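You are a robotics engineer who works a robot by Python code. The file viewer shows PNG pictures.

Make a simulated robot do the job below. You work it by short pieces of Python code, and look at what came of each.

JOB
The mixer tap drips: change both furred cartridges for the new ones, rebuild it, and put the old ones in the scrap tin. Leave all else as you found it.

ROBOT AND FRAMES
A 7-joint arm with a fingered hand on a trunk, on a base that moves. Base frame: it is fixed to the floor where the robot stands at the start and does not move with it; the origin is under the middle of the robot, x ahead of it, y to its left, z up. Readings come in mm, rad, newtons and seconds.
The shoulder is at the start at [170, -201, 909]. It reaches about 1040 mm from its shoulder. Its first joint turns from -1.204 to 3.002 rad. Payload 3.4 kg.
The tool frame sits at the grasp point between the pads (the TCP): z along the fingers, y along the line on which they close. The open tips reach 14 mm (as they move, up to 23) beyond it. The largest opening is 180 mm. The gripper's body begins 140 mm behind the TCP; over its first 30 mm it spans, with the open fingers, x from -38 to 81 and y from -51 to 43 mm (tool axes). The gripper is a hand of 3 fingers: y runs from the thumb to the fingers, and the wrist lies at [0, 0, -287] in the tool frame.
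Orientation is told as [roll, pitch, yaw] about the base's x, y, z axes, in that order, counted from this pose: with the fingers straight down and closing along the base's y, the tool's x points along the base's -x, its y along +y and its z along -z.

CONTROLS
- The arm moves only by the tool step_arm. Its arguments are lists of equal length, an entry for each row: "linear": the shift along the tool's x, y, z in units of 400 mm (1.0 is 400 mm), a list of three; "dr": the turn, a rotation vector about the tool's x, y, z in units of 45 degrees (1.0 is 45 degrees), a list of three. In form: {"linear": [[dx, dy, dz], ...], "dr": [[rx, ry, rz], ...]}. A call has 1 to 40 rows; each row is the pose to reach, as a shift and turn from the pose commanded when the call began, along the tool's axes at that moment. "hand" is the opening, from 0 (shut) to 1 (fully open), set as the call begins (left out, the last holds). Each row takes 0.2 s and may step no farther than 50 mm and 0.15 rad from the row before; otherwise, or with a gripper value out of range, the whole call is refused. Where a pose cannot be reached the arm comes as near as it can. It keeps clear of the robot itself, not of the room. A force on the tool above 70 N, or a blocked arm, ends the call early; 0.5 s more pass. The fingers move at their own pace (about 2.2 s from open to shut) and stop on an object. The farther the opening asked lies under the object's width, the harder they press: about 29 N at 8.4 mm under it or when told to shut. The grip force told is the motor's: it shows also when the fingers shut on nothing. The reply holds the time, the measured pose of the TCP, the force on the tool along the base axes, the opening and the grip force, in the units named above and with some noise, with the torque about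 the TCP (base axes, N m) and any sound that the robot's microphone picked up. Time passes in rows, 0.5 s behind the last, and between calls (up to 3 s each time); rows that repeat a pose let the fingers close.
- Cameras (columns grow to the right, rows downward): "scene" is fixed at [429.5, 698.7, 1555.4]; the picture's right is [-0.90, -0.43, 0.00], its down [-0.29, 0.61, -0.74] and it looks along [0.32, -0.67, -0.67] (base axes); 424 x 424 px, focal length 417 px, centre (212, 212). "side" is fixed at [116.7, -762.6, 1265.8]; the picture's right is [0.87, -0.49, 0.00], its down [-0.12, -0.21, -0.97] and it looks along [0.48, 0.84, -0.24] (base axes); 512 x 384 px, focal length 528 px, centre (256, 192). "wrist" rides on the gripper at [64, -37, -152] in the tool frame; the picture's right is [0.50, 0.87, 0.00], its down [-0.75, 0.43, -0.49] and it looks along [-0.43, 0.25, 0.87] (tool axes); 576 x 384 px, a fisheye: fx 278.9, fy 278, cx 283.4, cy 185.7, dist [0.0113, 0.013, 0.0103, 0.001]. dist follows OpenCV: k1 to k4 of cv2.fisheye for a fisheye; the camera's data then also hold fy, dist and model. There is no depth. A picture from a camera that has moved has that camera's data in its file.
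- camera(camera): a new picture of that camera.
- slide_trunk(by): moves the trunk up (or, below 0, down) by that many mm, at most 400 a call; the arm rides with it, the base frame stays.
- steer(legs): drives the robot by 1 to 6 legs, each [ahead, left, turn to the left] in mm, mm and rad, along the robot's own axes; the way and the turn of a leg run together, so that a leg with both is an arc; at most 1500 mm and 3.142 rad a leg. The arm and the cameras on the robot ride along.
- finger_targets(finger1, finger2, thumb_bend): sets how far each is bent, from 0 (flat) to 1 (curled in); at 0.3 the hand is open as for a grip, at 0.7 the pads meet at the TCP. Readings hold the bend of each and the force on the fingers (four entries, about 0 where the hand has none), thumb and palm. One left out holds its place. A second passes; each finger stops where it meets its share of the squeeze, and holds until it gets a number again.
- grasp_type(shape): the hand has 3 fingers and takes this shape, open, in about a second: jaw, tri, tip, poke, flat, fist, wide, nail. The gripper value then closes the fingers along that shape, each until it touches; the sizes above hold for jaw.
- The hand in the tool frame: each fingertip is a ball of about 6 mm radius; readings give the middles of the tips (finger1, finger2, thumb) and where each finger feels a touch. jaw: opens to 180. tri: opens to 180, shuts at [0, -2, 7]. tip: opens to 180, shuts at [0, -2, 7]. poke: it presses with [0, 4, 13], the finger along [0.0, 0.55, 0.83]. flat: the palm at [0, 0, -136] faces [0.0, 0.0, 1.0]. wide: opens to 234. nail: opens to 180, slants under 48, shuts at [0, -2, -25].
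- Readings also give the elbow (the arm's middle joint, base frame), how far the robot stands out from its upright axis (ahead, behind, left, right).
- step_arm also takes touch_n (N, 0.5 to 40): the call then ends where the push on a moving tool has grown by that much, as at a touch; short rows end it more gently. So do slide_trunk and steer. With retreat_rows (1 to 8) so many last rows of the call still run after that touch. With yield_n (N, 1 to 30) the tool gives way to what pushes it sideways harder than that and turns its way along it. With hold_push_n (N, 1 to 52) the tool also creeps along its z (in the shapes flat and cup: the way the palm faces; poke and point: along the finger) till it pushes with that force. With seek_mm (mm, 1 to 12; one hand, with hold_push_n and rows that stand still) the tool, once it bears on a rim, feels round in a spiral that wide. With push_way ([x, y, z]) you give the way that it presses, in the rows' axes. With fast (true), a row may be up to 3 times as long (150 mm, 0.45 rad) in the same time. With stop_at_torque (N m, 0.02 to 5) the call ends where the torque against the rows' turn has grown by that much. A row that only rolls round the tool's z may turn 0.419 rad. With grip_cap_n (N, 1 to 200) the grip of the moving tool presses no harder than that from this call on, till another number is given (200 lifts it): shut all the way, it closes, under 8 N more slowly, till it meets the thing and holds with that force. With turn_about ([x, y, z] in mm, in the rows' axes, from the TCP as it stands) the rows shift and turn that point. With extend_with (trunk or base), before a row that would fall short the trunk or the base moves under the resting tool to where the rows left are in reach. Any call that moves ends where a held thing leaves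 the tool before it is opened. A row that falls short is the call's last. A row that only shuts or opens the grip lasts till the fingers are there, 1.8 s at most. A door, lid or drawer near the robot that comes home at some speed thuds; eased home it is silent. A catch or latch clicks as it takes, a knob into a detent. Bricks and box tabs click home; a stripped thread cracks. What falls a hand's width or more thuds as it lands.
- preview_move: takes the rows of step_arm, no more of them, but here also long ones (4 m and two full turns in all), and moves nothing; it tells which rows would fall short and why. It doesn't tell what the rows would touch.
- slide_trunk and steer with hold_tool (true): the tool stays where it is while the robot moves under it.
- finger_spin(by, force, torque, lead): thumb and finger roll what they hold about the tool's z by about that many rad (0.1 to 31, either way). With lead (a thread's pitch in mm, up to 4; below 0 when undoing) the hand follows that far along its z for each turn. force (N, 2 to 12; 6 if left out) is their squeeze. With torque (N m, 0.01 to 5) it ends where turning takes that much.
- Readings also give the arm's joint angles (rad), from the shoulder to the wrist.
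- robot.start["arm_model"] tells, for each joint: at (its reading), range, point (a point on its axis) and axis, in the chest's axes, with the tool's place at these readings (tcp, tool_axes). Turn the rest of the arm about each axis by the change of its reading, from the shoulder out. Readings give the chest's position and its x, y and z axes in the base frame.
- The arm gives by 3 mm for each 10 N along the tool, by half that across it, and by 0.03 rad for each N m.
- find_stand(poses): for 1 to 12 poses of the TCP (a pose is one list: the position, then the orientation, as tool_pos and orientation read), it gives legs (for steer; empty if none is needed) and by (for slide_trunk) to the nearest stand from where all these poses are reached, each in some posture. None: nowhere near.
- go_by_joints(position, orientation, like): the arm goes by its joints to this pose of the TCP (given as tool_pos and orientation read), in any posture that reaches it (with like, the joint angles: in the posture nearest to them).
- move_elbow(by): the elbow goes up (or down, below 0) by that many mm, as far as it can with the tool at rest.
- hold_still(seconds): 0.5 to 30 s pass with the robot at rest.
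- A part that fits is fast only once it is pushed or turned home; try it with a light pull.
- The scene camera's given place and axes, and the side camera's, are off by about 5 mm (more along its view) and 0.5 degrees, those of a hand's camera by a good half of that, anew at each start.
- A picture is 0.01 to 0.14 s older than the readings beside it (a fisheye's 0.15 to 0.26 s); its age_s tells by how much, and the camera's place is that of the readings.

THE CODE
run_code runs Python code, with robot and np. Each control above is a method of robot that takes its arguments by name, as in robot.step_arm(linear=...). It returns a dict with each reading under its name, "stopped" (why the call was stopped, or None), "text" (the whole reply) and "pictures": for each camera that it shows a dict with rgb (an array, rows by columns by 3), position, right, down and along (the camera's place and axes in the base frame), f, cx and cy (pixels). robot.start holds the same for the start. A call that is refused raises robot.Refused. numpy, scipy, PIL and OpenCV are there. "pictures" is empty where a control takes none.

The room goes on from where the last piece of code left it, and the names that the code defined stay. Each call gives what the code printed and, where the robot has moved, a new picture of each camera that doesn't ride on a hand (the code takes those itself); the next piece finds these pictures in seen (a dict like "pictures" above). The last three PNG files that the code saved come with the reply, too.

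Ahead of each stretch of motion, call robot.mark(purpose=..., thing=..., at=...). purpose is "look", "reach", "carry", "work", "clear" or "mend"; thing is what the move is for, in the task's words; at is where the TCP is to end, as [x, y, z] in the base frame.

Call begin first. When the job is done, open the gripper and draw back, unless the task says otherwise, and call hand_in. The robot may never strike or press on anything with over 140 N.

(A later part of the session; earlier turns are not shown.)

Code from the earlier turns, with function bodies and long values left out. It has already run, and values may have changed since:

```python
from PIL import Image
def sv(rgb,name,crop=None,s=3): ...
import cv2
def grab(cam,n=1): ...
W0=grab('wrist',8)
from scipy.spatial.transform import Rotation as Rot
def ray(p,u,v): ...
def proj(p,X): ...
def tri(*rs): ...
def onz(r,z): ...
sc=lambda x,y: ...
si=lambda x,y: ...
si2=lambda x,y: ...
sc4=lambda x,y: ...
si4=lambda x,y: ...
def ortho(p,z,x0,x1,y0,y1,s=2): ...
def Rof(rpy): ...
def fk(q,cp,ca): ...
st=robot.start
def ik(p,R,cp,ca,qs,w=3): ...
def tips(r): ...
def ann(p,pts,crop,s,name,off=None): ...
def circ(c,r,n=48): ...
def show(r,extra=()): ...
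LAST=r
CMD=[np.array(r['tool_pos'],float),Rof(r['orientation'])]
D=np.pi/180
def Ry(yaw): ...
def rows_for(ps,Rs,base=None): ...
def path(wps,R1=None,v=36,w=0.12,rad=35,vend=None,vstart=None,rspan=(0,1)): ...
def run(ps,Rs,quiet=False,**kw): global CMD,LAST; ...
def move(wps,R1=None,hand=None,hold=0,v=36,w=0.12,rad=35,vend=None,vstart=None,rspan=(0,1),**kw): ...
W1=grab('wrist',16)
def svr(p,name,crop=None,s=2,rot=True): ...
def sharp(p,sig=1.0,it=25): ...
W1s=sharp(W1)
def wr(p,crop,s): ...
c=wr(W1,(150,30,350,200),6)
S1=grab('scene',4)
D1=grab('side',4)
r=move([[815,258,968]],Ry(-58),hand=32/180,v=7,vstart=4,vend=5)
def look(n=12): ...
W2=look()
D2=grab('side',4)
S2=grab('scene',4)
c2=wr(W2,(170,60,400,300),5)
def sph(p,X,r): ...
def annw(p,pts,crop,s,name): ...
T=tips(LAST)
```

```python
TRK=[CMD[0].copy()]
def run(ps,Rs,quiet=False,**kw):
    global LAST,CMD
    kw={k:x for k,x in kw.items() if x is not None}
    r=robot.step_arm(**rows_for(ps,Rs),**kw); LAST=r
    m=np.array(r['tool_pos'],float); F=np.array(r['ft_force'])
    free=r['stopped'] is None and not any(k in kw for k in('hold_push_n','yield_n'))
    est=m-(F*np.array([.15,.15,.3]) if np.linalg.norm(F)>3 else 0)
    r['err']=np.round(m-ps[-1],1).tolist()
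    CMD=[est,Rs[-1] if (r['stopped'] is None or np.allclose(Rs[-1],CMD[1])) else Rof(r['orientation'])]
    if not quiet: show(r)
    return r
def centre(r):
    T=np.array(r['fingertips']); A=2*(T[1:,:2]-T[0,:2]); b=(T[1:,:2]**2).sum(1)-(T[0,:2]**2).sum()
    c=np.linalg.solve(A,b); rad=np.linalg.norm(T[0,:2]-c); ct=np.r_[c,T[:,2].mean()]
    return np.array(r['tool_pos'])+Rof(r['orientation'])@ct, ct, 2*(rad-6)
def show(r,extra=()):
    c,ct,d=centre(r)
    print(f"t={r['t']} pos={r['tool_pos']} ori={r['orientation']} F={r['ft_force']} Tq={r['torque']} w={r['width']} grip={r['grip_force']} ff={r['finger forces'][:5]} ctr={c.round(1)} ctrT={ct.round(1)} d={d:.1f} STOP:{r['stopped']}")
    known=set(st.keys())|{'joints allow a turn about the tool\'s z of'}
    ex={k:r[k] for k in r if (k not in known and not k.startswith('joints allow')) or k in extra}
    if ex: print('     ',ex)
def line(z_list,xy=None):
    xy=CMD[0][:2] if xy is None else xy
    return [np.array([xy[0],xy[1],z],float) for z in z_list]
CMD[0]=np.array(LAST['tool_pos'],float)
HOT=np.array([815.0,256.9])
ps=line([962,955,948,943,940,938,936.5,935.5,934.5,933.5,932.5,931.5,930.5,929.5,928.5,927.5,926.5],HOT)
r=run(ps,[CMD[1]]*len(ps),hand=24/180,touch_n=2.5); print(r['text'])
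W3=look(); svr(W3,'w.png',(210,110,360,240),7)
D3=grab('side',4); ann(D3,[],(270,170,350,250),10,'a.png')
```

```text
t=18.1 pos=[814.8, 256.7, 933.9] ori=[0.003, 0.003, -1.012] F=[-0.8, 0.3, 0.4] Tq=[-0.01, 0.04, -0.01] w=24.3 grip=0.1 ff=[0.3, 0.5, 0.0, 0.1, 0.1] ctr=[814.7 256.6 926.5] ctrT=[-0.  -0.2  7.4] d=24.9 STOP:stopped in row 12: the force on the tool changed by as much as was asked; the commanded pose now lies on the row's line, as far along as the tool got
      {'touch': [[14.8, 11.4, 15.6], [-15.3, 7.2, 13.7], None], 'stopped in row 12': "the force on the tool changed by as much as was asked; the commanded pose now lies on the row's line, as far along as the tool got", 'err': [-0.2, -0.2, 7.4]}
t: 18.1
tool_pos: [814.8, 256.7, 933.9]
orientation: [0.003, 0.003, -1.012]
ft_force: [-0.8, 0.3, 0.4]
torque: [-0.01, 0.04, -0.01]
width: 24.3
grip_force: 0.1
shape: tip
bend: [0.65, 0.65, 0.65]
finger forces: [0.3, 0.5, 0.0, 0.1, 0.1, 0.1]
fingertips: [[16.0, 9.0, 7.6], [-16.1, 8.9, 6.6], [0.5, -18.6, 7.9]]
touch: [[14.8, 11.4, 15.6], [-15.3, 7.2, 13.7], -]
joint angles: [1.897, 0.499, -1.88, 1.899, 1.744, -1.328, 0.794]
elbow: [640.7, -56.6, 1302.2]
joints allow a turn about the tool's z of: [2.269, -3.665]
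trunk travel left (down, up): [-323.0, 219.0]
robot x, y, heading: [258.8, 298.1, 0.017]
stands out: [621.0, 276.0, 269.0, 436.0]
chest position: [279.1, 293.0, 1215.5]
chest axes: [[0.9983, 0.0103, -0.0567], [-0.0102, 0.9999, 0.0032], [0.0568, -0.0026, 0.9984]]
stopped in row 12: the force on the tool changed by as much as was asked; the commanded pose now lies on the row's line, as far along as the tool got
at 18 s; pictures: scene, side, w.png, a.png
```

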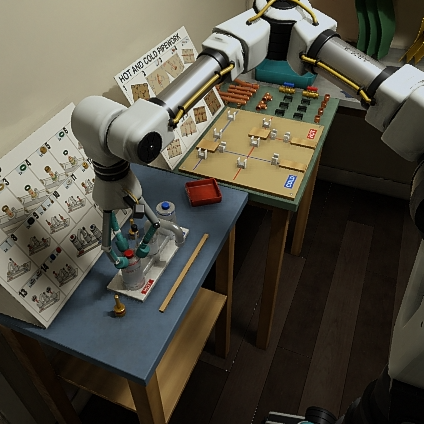

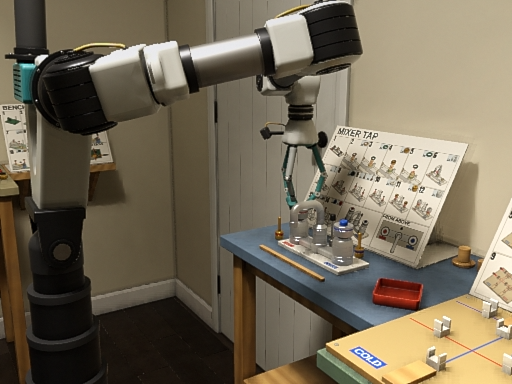

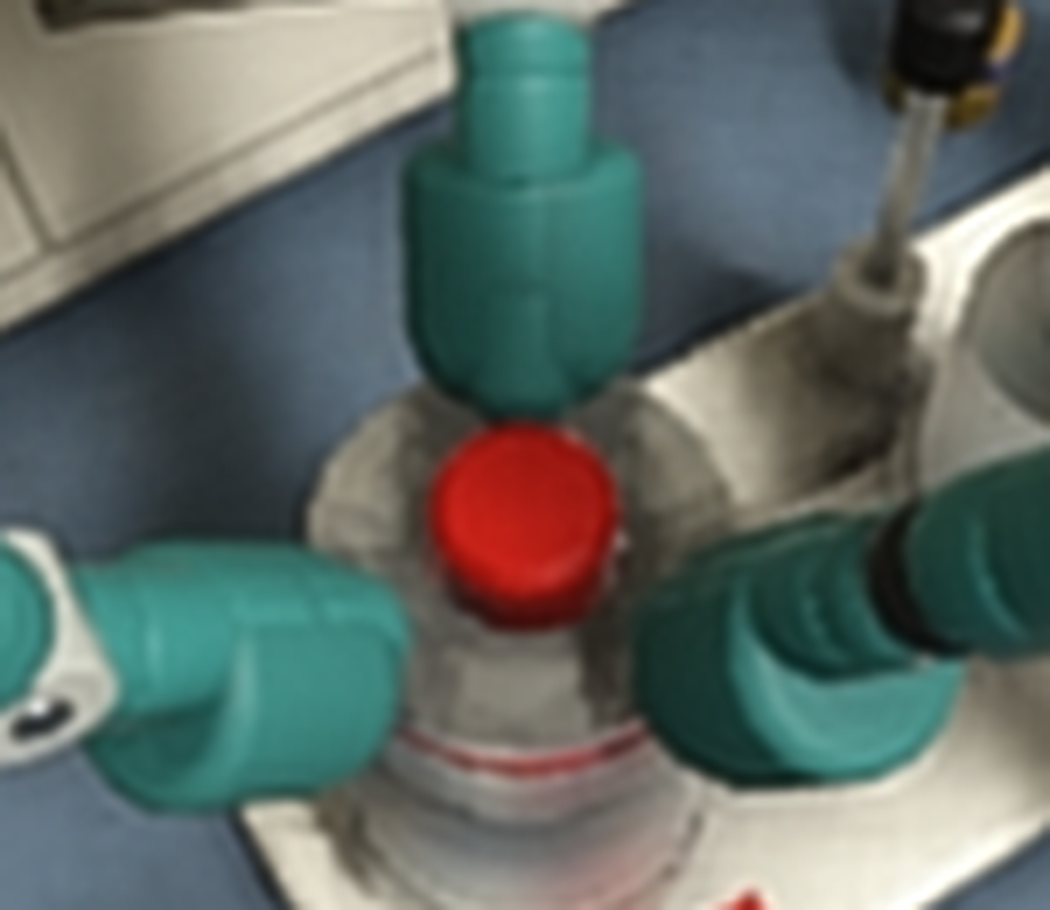

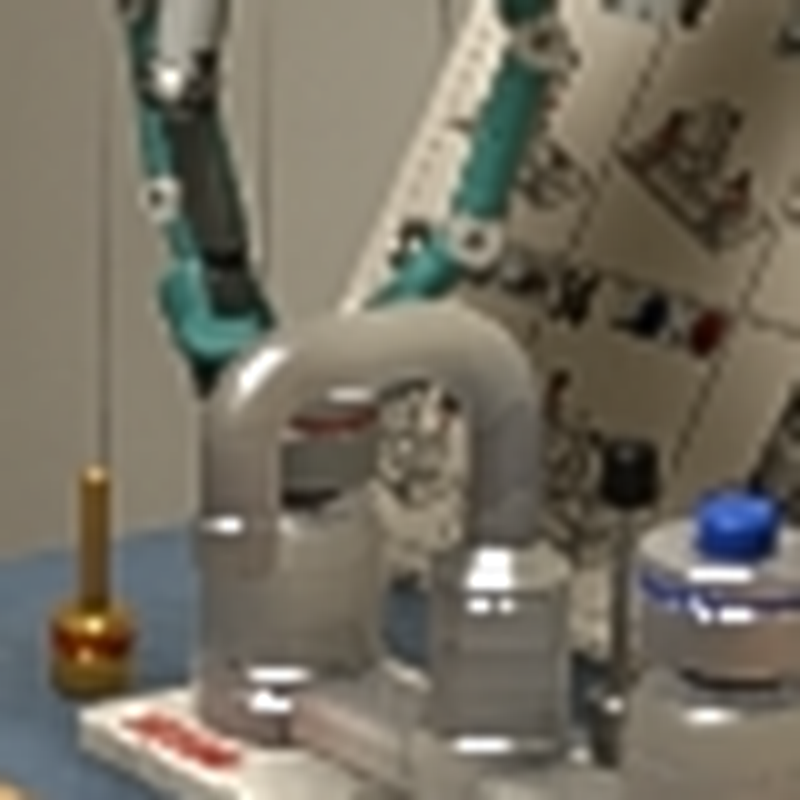

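```python
ps=line([934.6]*5,HOT)
r=run(ps,[CMD[1]]*len(ps),hand=0.0,grip_cap_n=24); print(r['fingertips'],r.get('touch'))
```

```text
t=20.0 pos=[814.1, 259.4, 936.3] ori=[0.005, 0.003, -1.012] F=[-0.1, 2.1, 3.0] Tq=[0.02, -0.05, -0.01] w=16.7 grip=23.9 ff=[17.1, 18.6, 0.0, 0.0, 17.8] ctr=[816.8 256.6 931.3] ctrT=[-3.8  0.8  5. ] d=6.9 STOP:None
      {'mean force': [0.63, 1.35, 2.17], 'touch': [[3.3, 3.1, 9.9], [-9.5, 4.7, 9.9], [-2.7, -7.8, 10.3]], 'err': [-0.9, 2.5, 1.7]}
[[5.6, 1.4, 5.3], [-11.0, 6.9, 5.8], [0.5, -7.6, 3.8]] [[3.3, 3.1, 9.9], [-9.5, 4.7, 9.9], [-2.7, -7.8, 10.3]]
at 20 s; pictures: scene, side
```

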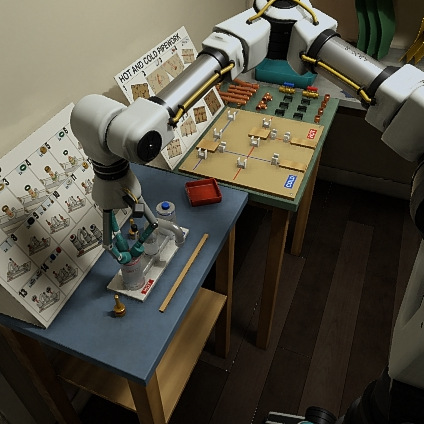

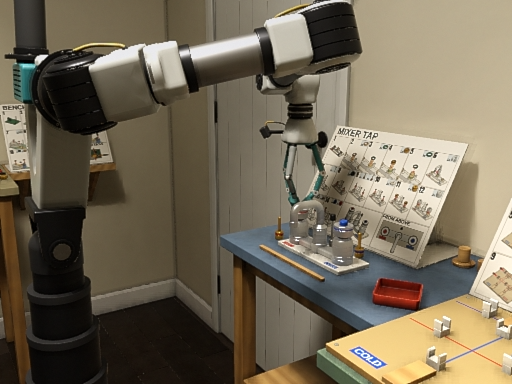

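```python
W4=look(); svr(W4,'w.png',(210,110,360,240),7)
annw(W4,[sph(W4,t,6) for t in tips(LAST)]+[circ([814.5,257.5,930],8.5),circ([814.5,257.5,920],20.5)],(230,120,340,225),9,'a.png')
print(LAST['text'])
```

```text
t: 20.0
tool_pos: [814.1, 259.4, 936.3]
orientation: [0.005, 0.003, -1.012]
ft_force: [-0.1, 2.1, 3.0]
mean force: [0.63, 1.35, 2.17]
torque: [0.02, -0.05, -0.01]
width: 16.7
grip_force: 23.9
shape: tip
bend: [0.7, 0.67, 0.67]
finger forces: [17.1, 18.6, 0.0, 0.0, 17.8, 0.0]
fingertips: [[5.6, 1.4, 5.3], [-11.0, 6.9, 5.8], [0.5, -7.6, 3.8]]
touch: [[3.3, 3.1, 9.9], [-9.5, 4.7, 9.9], [-2.7, -7.8, 10.3]]
joint angles: [1.901, 0.499, -1.876, 1.899, 1.745, -1.33, 0.796]
elbow: [640.1, -56.8, 1303.1]
joints allow a turn about the tool's z of: [2.269, -3.665]
trunk travel left (down, up): [-323.0, 219.0]
robot x, y, heading: [258.8, 298.1, 0.017]
stands out: [619.0, 276.0, 269.0, 435.0]
chest position: [278.7, 294.2, 1216.8]
chest axes: [[0.9983, 0.0103, -0.0565], [-0.0102, 0.9999, 0.0026], [0.0566, -0.0021, 0.9984]]
at 20 s; pictures: w.png, a.png
```

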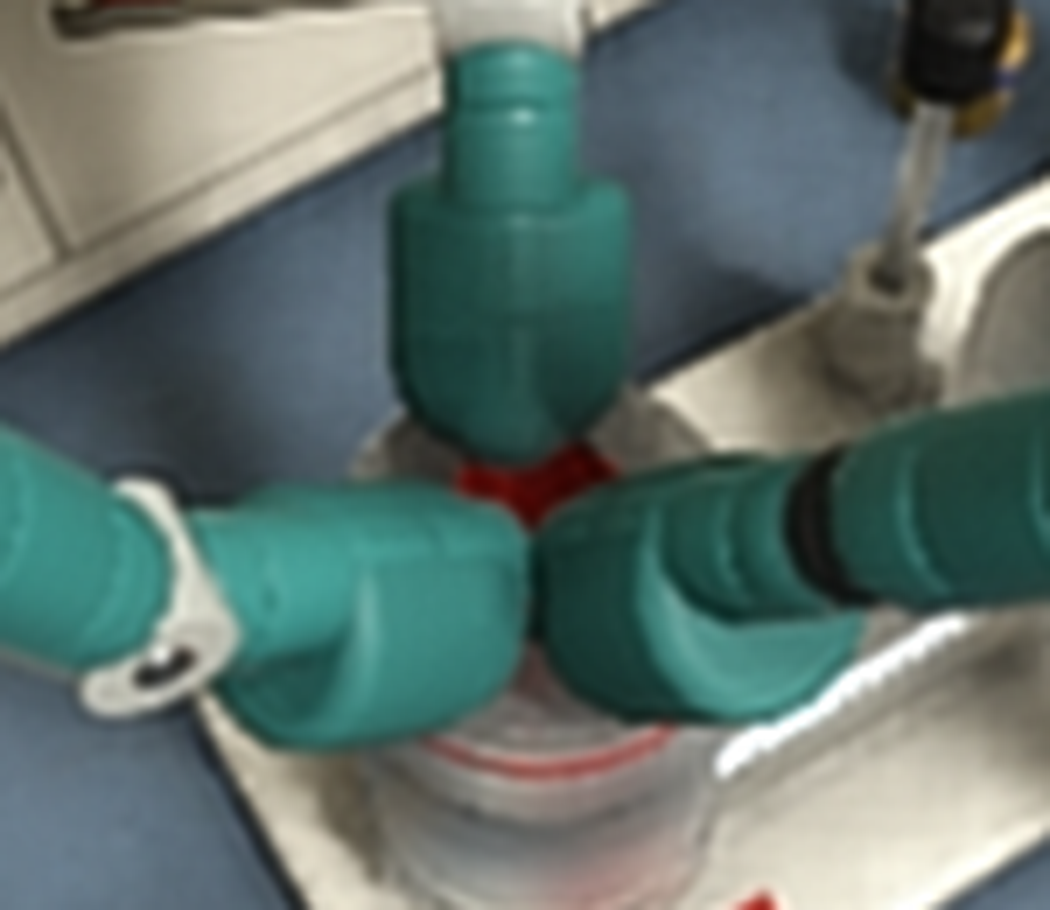

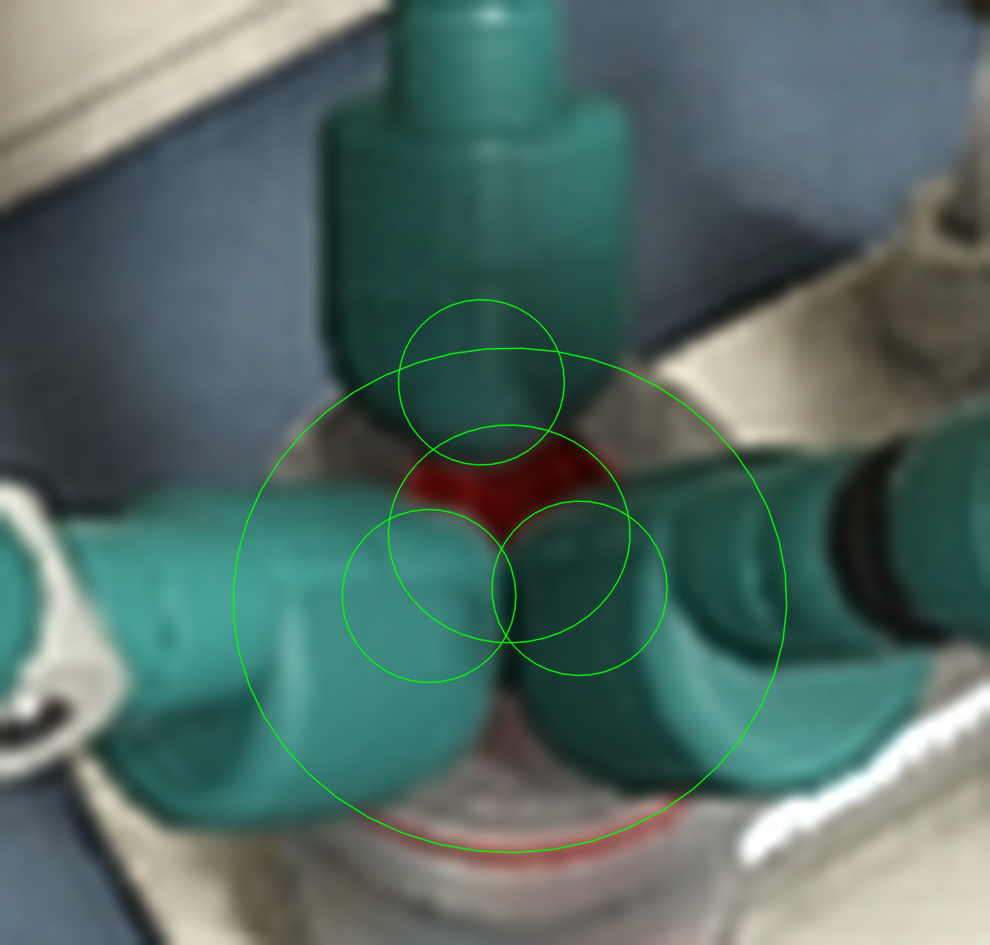

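```python
robot.mark(purpose='mend',thing='red cap of the hot handle',at=[815,257,975])
CMD[0]=np.array([815,257,934.6])
ps=line([935.5,938,946,958,968,975],HOT)
r=run(ps,[CMD[1]]*len(ps),hand=30/180)
r=robot.grasp_type(shape='nail'); LAST=r; show(r,['fingertips'])
robot.mark(purpose='reach',thing='red cap of the hot handle',at=[815,257,925])
ps=line([975,975,975,974,972,969,965,961,958,956],HOT)
r=run(ps,[CMD[1]]*len(ps),hand=28/180); print(r['fingertips'])
W5=look(); svr(W5,'w.png',(170,60,400,300),5)
D5=grab('side',4); ann(D5,list(tips(LAST)),(265,150,355,240),10,'a.png')
S5=grab('scene',4); ann(S5,list(tips(LAST)),(85,200,175,290),10,'b.png')
```

```text
t=23.6 pos=[815.2, 256.1, 975.8] ori=[0.003, 0.003, -1.012] F=[0.1, 0.1, -0.3] Tq=[-0.01, 0.03, -0.02] w=29.8 grip=0.0 ff=[0.0, 0.0, 0.1, 0.1, 0.0] ctr=[814.7 255.8 968.5] ctrT=[-0.1 -0.6  7.3] d=32.8 STOP:None
      {'err': [0.2, -0.8, 0.8]}
t=24.4 pos=[815.1, 256.1, 975.7] ori=[0.003, 0.003, -1.012] F=[-0.4, 0.6, -0.6] Tq=[-0.05, 0.02, 0.01] w=179.7 grip=0.1 ff=[0.0, 0.0, 0.0, 0.1, 0.0] ctr=[815.2 256.3 968.5] ctrT=[0.1 0.1 7.2] d=179.5 STOP:None
      {'fingertips': [[82.8, 48.3, 7.4], [-82.9, 47.9, 7.8], [-0.4, -95.6, 6.3]]}
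t=27.0 pos=[814.3, 256.9, 956.7] ori=[0.002, 0.003, -1.012] F=[0.2, -0.4, 1.3] Tq=[0.01, 0.01, 0.01] w=28.3 grip=0.0 ff=[0.0, 0.0, 0.1, 0.1, 0.1] ctr=[815.1 257.  981.9] ctrT=[ -0.2   0.8 -25.2] d=30.9 STOP:None
      {'err': [-0.7, 0.0, 0.7]}
[[18.4, 11.4, -24.6], [-18.8, 11.5, -25.3], [-0.1, -20.7, -25.8]]
at 27 s; pictures: scene, side, w.png, a.png, b.png
```

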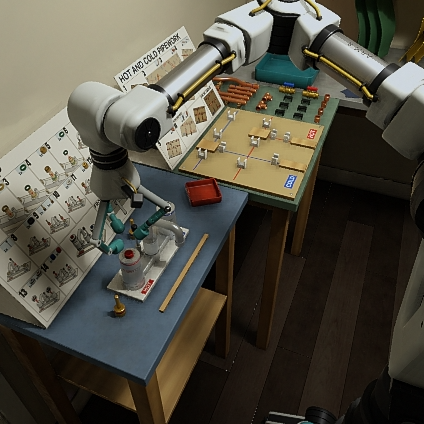

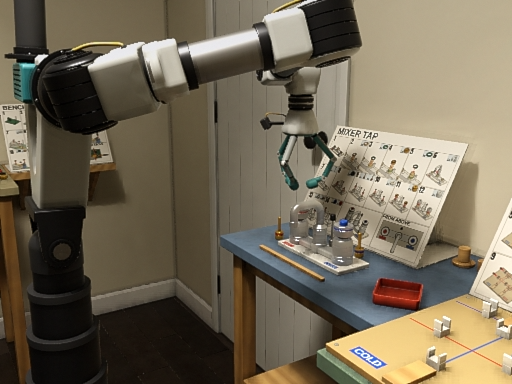

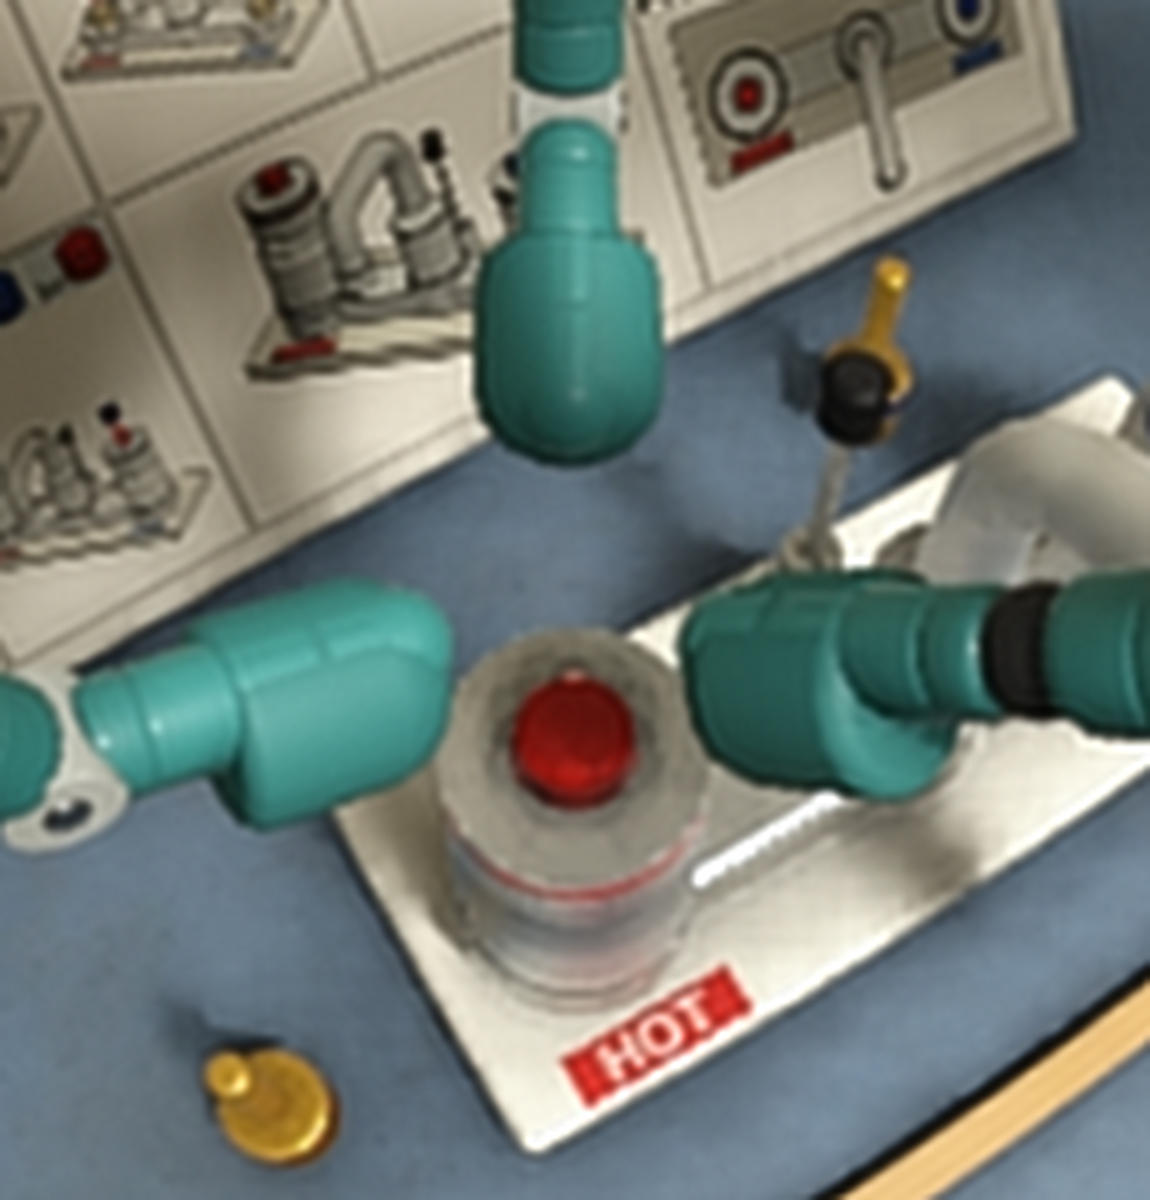

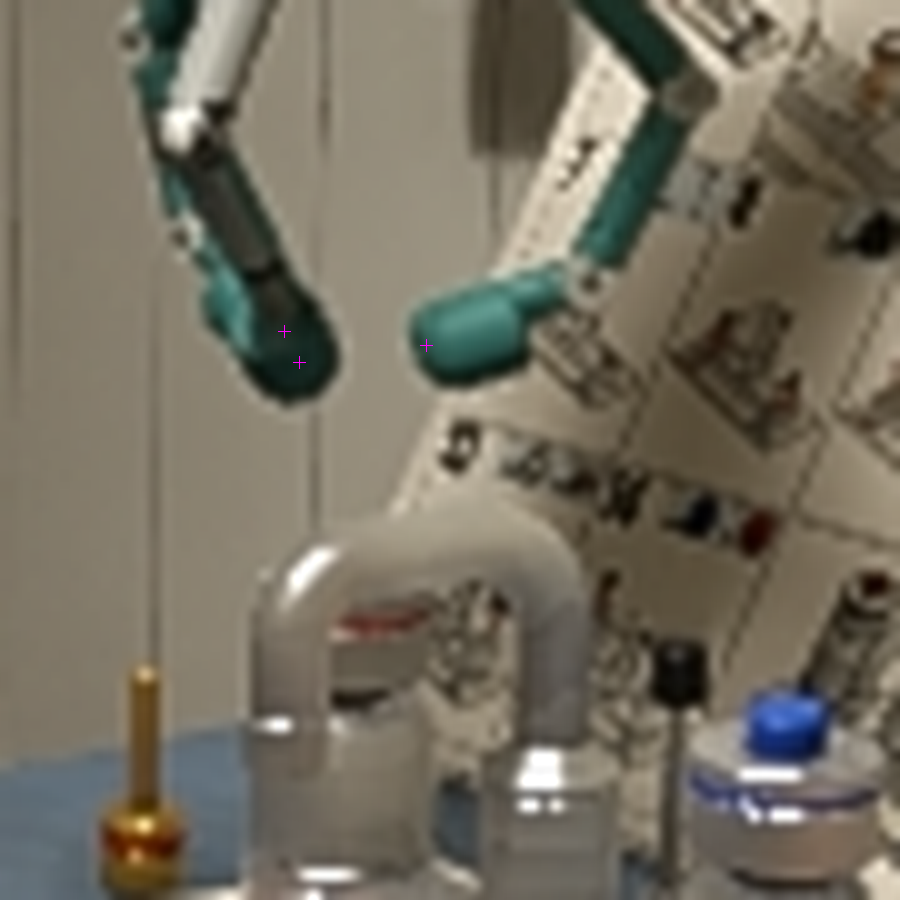

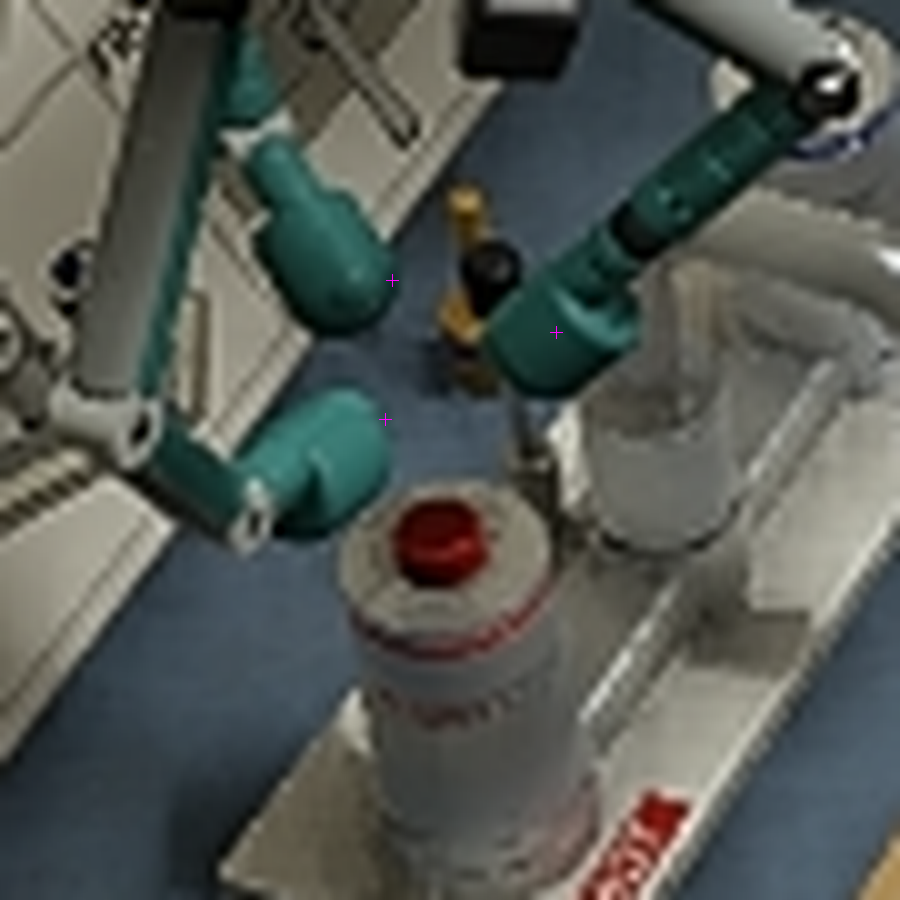

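```python
robot.mark(purpose='reach',thing='red cap of the hot handle',at=[815,257,901])
HOT=np.array([815.3,256.6])
ps=line([951,943,933,923,915,911,908.5,907,905.5,904.5,903.5,902.5,901.5,900.5,899.5,898.5,897.5],HOT+[-0.6,0])
r=run(ps,[CMD[1]]*len(ps),hand=24/180,touch_n=2.5); print(r['fingertips'])
W6=look(); svr(W6,'w.png',(210,110,360,260),7)
```

```text
t=31.3 pos=[814.8, 255.9, 901.2] ori=[0.003, 0.003, -1.012] F=[-0.2, 0.9, 1.9] Tq=[0.03, 0.02, -0.01] w=23.1 grip=0.0 ff=[0.0, 0.0, 0.1, 0.0, 1.7] ctr=[814.7 255.8 926.6] ctrT=[ -0.   -0.  -25.4] d=23.5 STOP:stopped in row 16: the force on the tool changed by as much as was asked; the commanded pose now lies on the row's line, as far along as the tool got
      {'touch': [None, None, [-0.5, -17.0, -18.4]], 'stopped in row 16': "the force on the tool changed by as much as was asked; the commanded pose now lies on the row's line, as far along as the tool got", 'err': [0.1, -0.7, 3.7]}
[[15.1, 9.3, -24.8], [-15.0, 9.5, -25.6], [-0.5, -17.8, -25.7]]
at 31 s; pictures: scene, side, w.png
```

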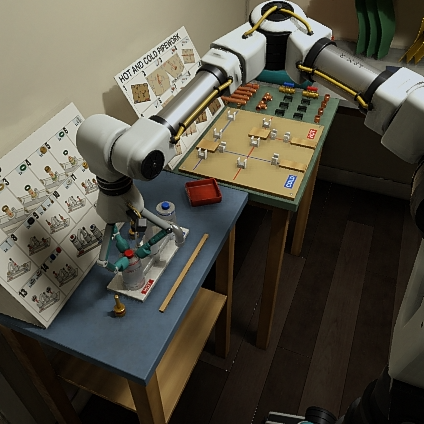

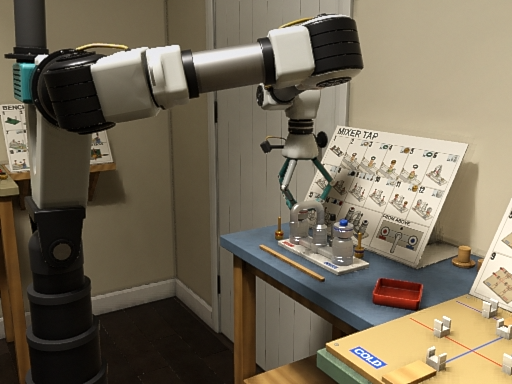

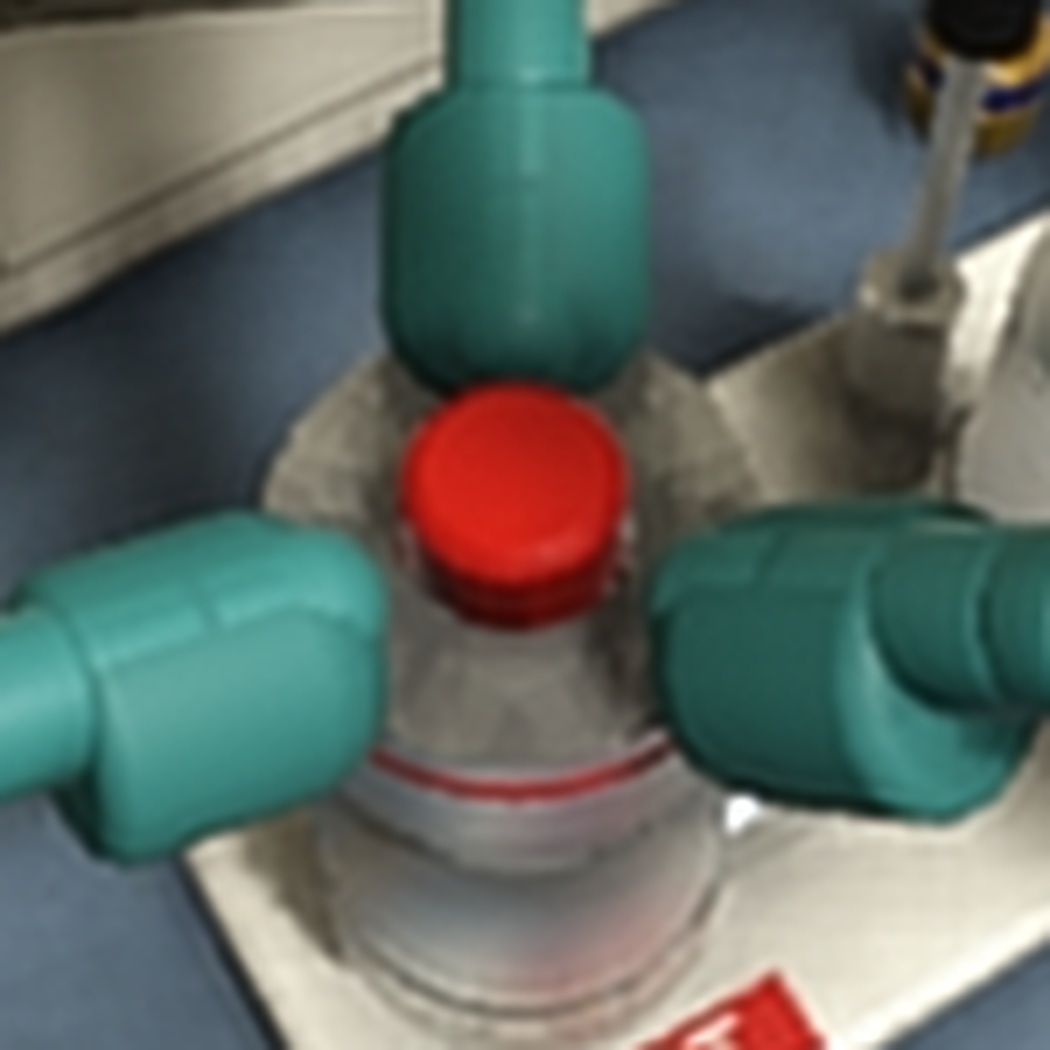

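```python
def still(n,**kw): return run([CMD[0].copy()]*n,[CMD[1]]*n,**kw)
r=still(8,hand=0.0,grip_cap_n=8,hold_push_n=3); print(r['text'])
W7=look(); svr(W7,'w.png',(210,110,360,260),7)
```

```text
t=34.2 pos=[816.5, 254.9, 901.6] ori=[0.005, 0.003, -1.012] F=[0.4, -2.7, 3.5] Tq=[0.06, -0.03, -0.02] w=14.6 grip=7.9 ff=[5.9, 8.0, 0.0, 0.0, 7.2] ctr=[818.  254.3 927.6] ctrT=[ -1.2   1.1 -26. ] d=14.5 STOP:None
      {'mean force': [0.43, -1.62, 3.48], 'touch': [[5.5, 4.6, -24.3], [-8.2, 6.4, -23.7], [-1.0, -8.2, -25.4]], 'err': [1.7, -1.0, 0.4]}
t: 34.2
tool_pos: [816.5, 254.9, 901.6]
orientation: [0.005, 0.003, -1.012]
ft_force: [0.4, -2.7, 3.5]
mean force: [0.43, -1.62, 3.48]
torque: [0.06, -0.03, -0.02]
width: 14.6
grip_force: 7.9
shape: nail
bend: [0.73, 0.72, 0.48]
finger forces: [5.9, 8.0, 0.0, 0.0, 7.2, 0.0]
fingertips: [[11.0, 6.3, -26.2], [-13.1, 7.0, -25.4], [0.5, -12.0, -26.5]]
touch: [[5.5, 4.6, -24.3], [-8.2, 6.4, -23.7], [-1.0, -8.2, -25.4]]
joint angles: [1.834, 0.499, -1.897, 1.897, 1.676, -1.299, 0.806]
elbow: [641.3, -57.9, 1280.8]
joints allow a turn about the tool's z of: [2.443, -3.665]
trunk travel left (down, up): [-324.0, 218.0]
robot x, y, heading: [258.8, 298.1, 0.017]
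stands out: [637.0, 276.0, 269.0, 437.0]
chest position: [278.8, 293.3, 1217.9]
chest axes: [[0.9984, 0.0104, -0.0559], [-0.0102, 0.9999, 0.0037], [0.0559, -0.0031, 0.9984]]
at 34 s; pictures: scene, side, w.png
```

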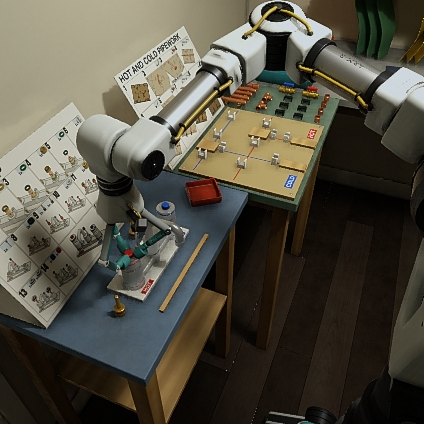

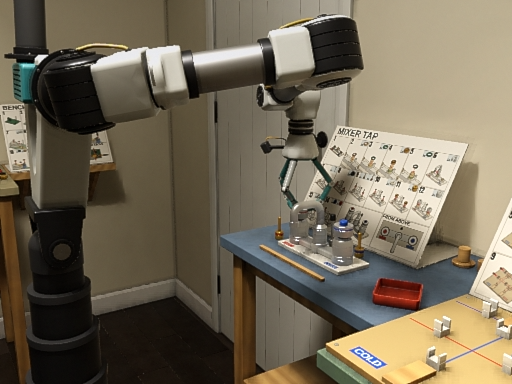

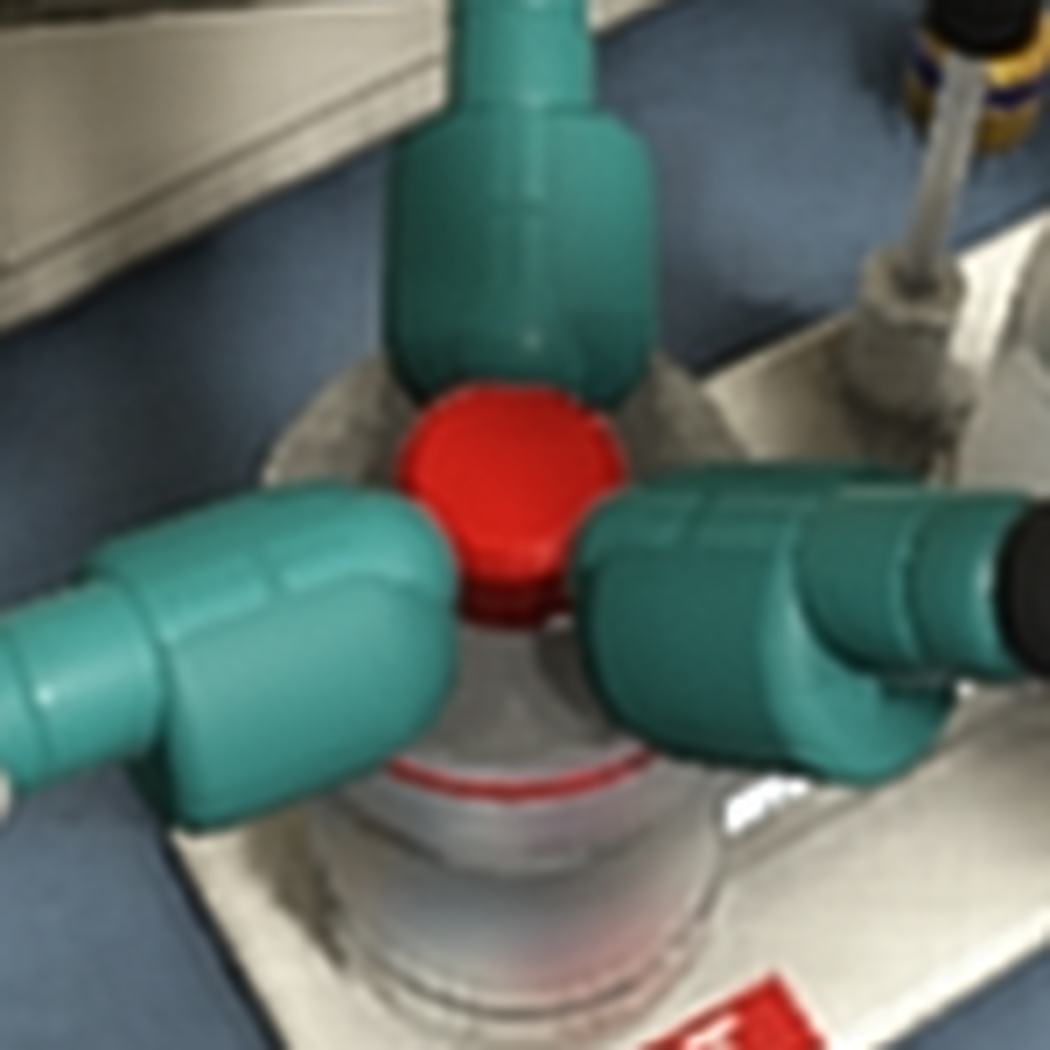

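```python
def shift(a,b,crop):
    f=lambda p: cv2.cvtColor(p['rgb'].astype(np.float32),cv2.COLOR_RGB2GRAY)[crop[1]:crop[3],crop[0]:crop[2]].copy()
    M=np.eye(2,3,dtype=np.float32); cc,M=cv2.findTransformECC(f(a),f(b),M,cv2.MOTION_TRANSLATION,(3,100,1e-6),None,3); return M[:,2],round(cc,3)
for a,b in [(W6,W7),(W3,W4)]:
    print(a['position'],b['position'],a['along'].round(4).tolist(),b['along'].round(4).tolist())
    for crop in [(255,60,330,130),(330,230,400,300),(190,200,240,260)]:
        u,v=(crop[0]+crop[2])/2,(crop[1]+crop[3])/2; X=onz(ray(a,u,v),850)
        print(crop,shift(a,b,crop),'pred',proj(b,X)-[u,v])
for i in range(3):
    p=robot.camera(camera='wrist')['pictures']['wrist']; print(p['position'],p['along'].round(4).tolist())
svr(W7,'w.png',s=2)
```

```text
[ 748.9  289.4 1054. ] [ 748.   289.4 1053.9] [0.4337, -0.2275, -0.8719] [0.4352, -0.2261, -0.8715]
(255, 60, 330, 130) (array([ 0.11, -0.36], dtype=float32), 0.991) pred [-0.2   0.84]
(330, 230, 400, 300) (array([0.39, 0.13], dtype=float32), 0.986) pred [-0.1   0.12]
(190, 200, 240, 260) (array([-0.07,  0.32], dtype=float32), 0.98) pred [0.07 0.68]
[ 747.4  291.  1085.9] [ 747.8  292.2 1089.8] [0.4349, -0.2269, -0.8714] [0.4359, -0.2255, -0.8713]
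(255, 60, 330, 130) (array([-2.01,  0.1 ], dtype=float32), 0.982) pred [-2.19 -0.67]
(330, 230, 400, 300) (array([-2.78, -1.44], dtype=float32), 0.896) pred [-2.04 -2.17]
(190, 200, 240, 260) (array([-1.22, -1.09], dtype=float32), 0.985) pred [-0.81 -2.01]
[ 748.   289.4 1053.9] [0.4352, -0.2261, -0.8715]
[ 748.   289.4 1053.9] [0.4352, -0.2261, -0.8715]
[ 748.   289.4 1053.9] [0.4352, -0.2261, -0.8715]
at 34 s; pictures: w.png
```

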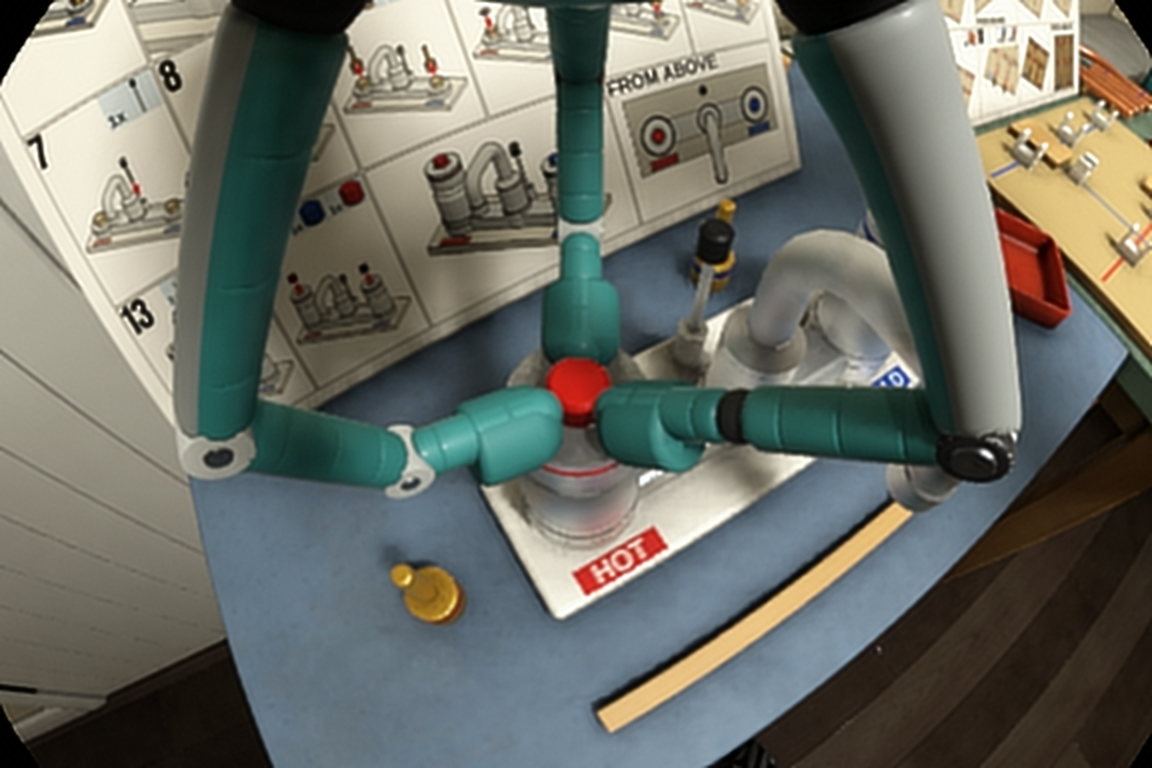

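```python
def Rc(p): return np.stack([p['right'],p['down'],p['along']],1)
W0['r']=st
a30=30*D; tilt=np.arctan2(0.4942,0.8694)
for n,p in [('W0',W0),('W2',W2),('W3',W3),('W4',W4),('W5',W5),('W6',W6),('W7',W7)]:
    R=Rof(p['r']['orientation']); t=np.array(p['r']['tool_pos'])
    print(n,R.T@(p['position']-t),(Rot.from_matrix(R.T@Rc(p)).as_euler('ZXY',degrees=True)).round(2), p['r']['ft_force'])
```

```text
W0 [  65.1   -38.25 -152.54] [ 60.14 -29.59   0.15] [0.2, -0.2, -0.2]
W2 [  64.68  -39.54 -151.7 ] [ 59.81 -29.59   0.06] [0.6, 0.5, -0.1]
W3 [  65.27  -38.51 -151.92] [ 59.99 -29.44   0.  ] [-0.8, 0.3, 0.4]
W4 [  63.42  -38.06 -153.5 ] [ 60.01 -29.39   0.02] [-0.1, 2.1, 3.0]
W5 [  63.83  -37.67 -152.28] [ 59.98 -29.44   0.  ] [0.2, -0.4, 1.3]
W6 [  63.8   -37.66 -152.72] [ 59.94 -29.38  -0.08] [-0.2, 0.9, 1.9]
W7 [  66.03  -39.03 -152.3 ] [ 60.05 -29.37  -0.  ] [0.4, -2.7, 3.5]
at 34 s; pictures: none, as the robot has not moved
```

```python
robot.mark(purpose='work',thing='pull off the red cap',at=[816,255.5,915])
CMD[0]=np.array([815.3,255.8,900.6])
ps=line([901.5,903,904.5,906,908,910,912,915])
r=run(ps,[CMD[1]]*len(ps),hand=0,grip_cap_n=12,touch_n=25); print(r['text'])
W8=look(); svr(W8,'w.png',(210,110,360,260),7)
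```

```text
t=36.2 pos=[814.9, 256.0, 914.1] ori=[0.003, 0.002, -1.012] F=[-0.4, 0.3, -0.3] Tq=[-0.03, -0.03, 0.0] w=13.8 grip=8.1 ff=[7.3, 8.2, 0.1, 0.1, 5.9] ctr=[817.4 256.  939.7] ctrT=[ -1.2   2.2 -25.6] d=13.6 STOP:None
      {'touch': [[5.5, 5.5, -22.7], [-9.4, 6.1, -24.1], [-0.6, -7.7, -26.5]], 'heard': 'pop', 'err': [-0.4, 0.2, -0.9]}
t: 36.2
tool_pos: [814.9, 256.0, 914.1]
orientation: [0.003, 0.002, -1.012]
ft_force: [-0.4, 0.3, -0.3]
torque: [-0.03, -0.03, 0.0]
width: 13.8
grip_force: 8.1
shape: nail
bend: [0.72, 0.72, 0.48]
finger forces: [7.3, 8.2, 0.1, 0.1, 5.9, 0.0]
fingertips: [[10.9, 6.2, -24.6], [-13.1, 7.0, -25.4], [0.5, -10.5, -26.7]]
touch: [[5.5, 5.5, -22.7], [-9.4, 6.1, -24.1], [-0.6, -7.7, -26.5]]
joint angles: [1.852, 0.503, -1.881, 1.901, 1.696, -1.318, 0.803]
elbow: [641.5, -57.5, 1287.1]
joints allow a turn about the tool's z of: [2.269, -3.665]
trunk travel left (down, up): [-324.0, 218.0]
robot x, y, heading: [258.8, 298.1, 0.017]
stands out: [637.0, 276.0, 269.0, 438.0]
chest position: [279.2, 293.8, 1217.9]
chest axes: [[0.9984, 0.0104, -0.0562], [-0.0102, 0.9999, 0.0032], [0.0562, -0.0027, 0.9984]]
heard: pop
at 36 s; pictures: scene, side, w.png
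```

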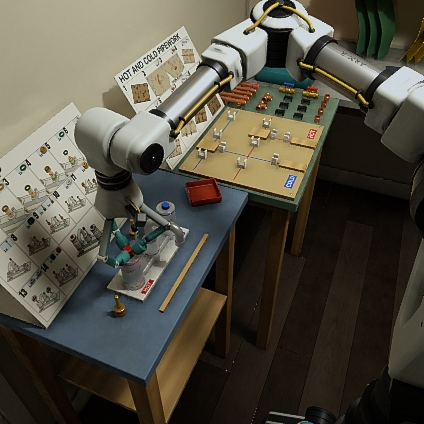

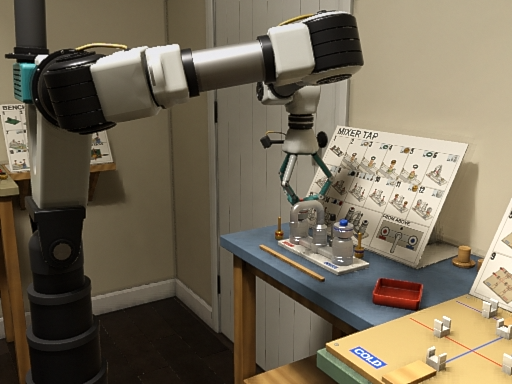

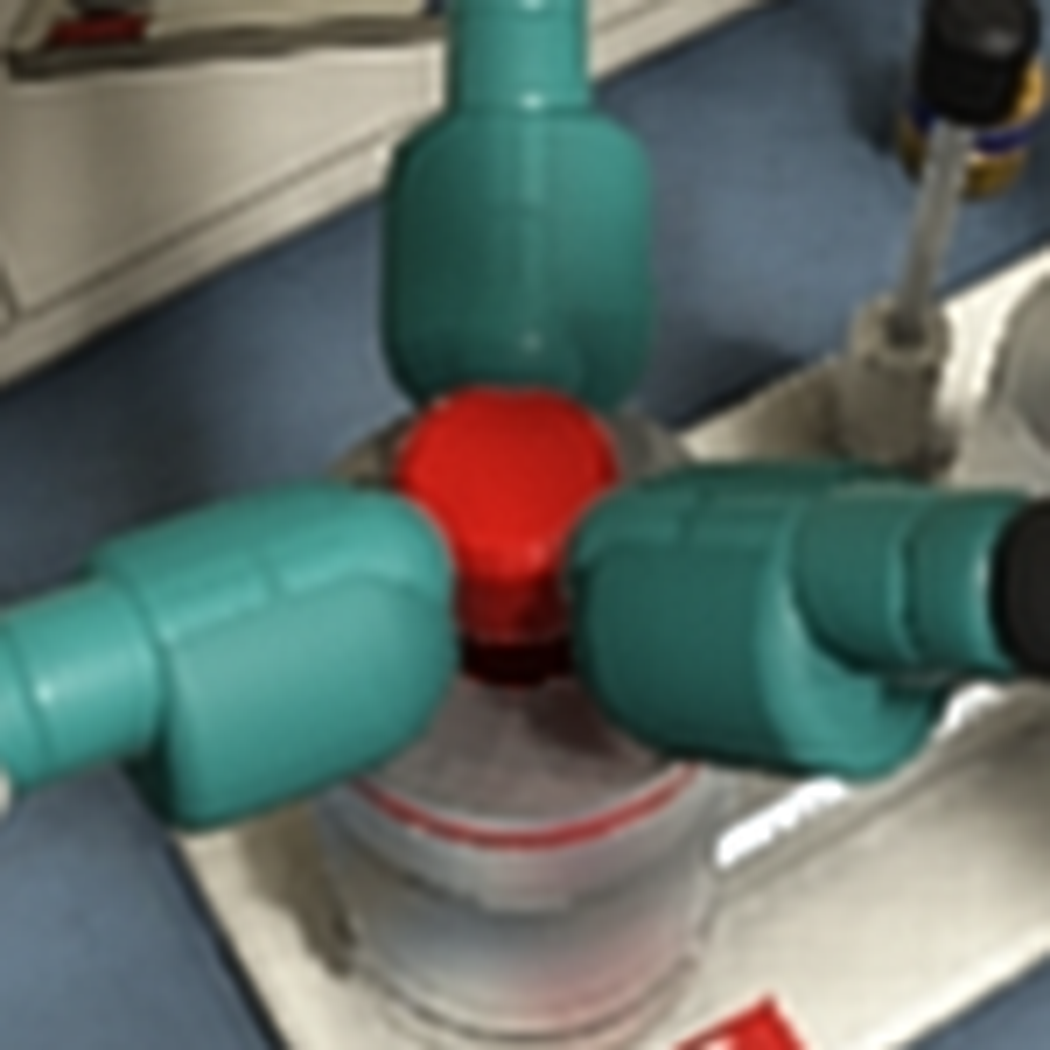

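```python
o=ortho(W1s,822,660,1060,-180,480,2)
Image.fromarray(o).save('o1.png')
o=ortho(W5,822,660,1060,-180,480,2)
Image.fromarray(o).save('o2.png')
```

```text
at 36 s; pictures: o1.png, o2.png
```

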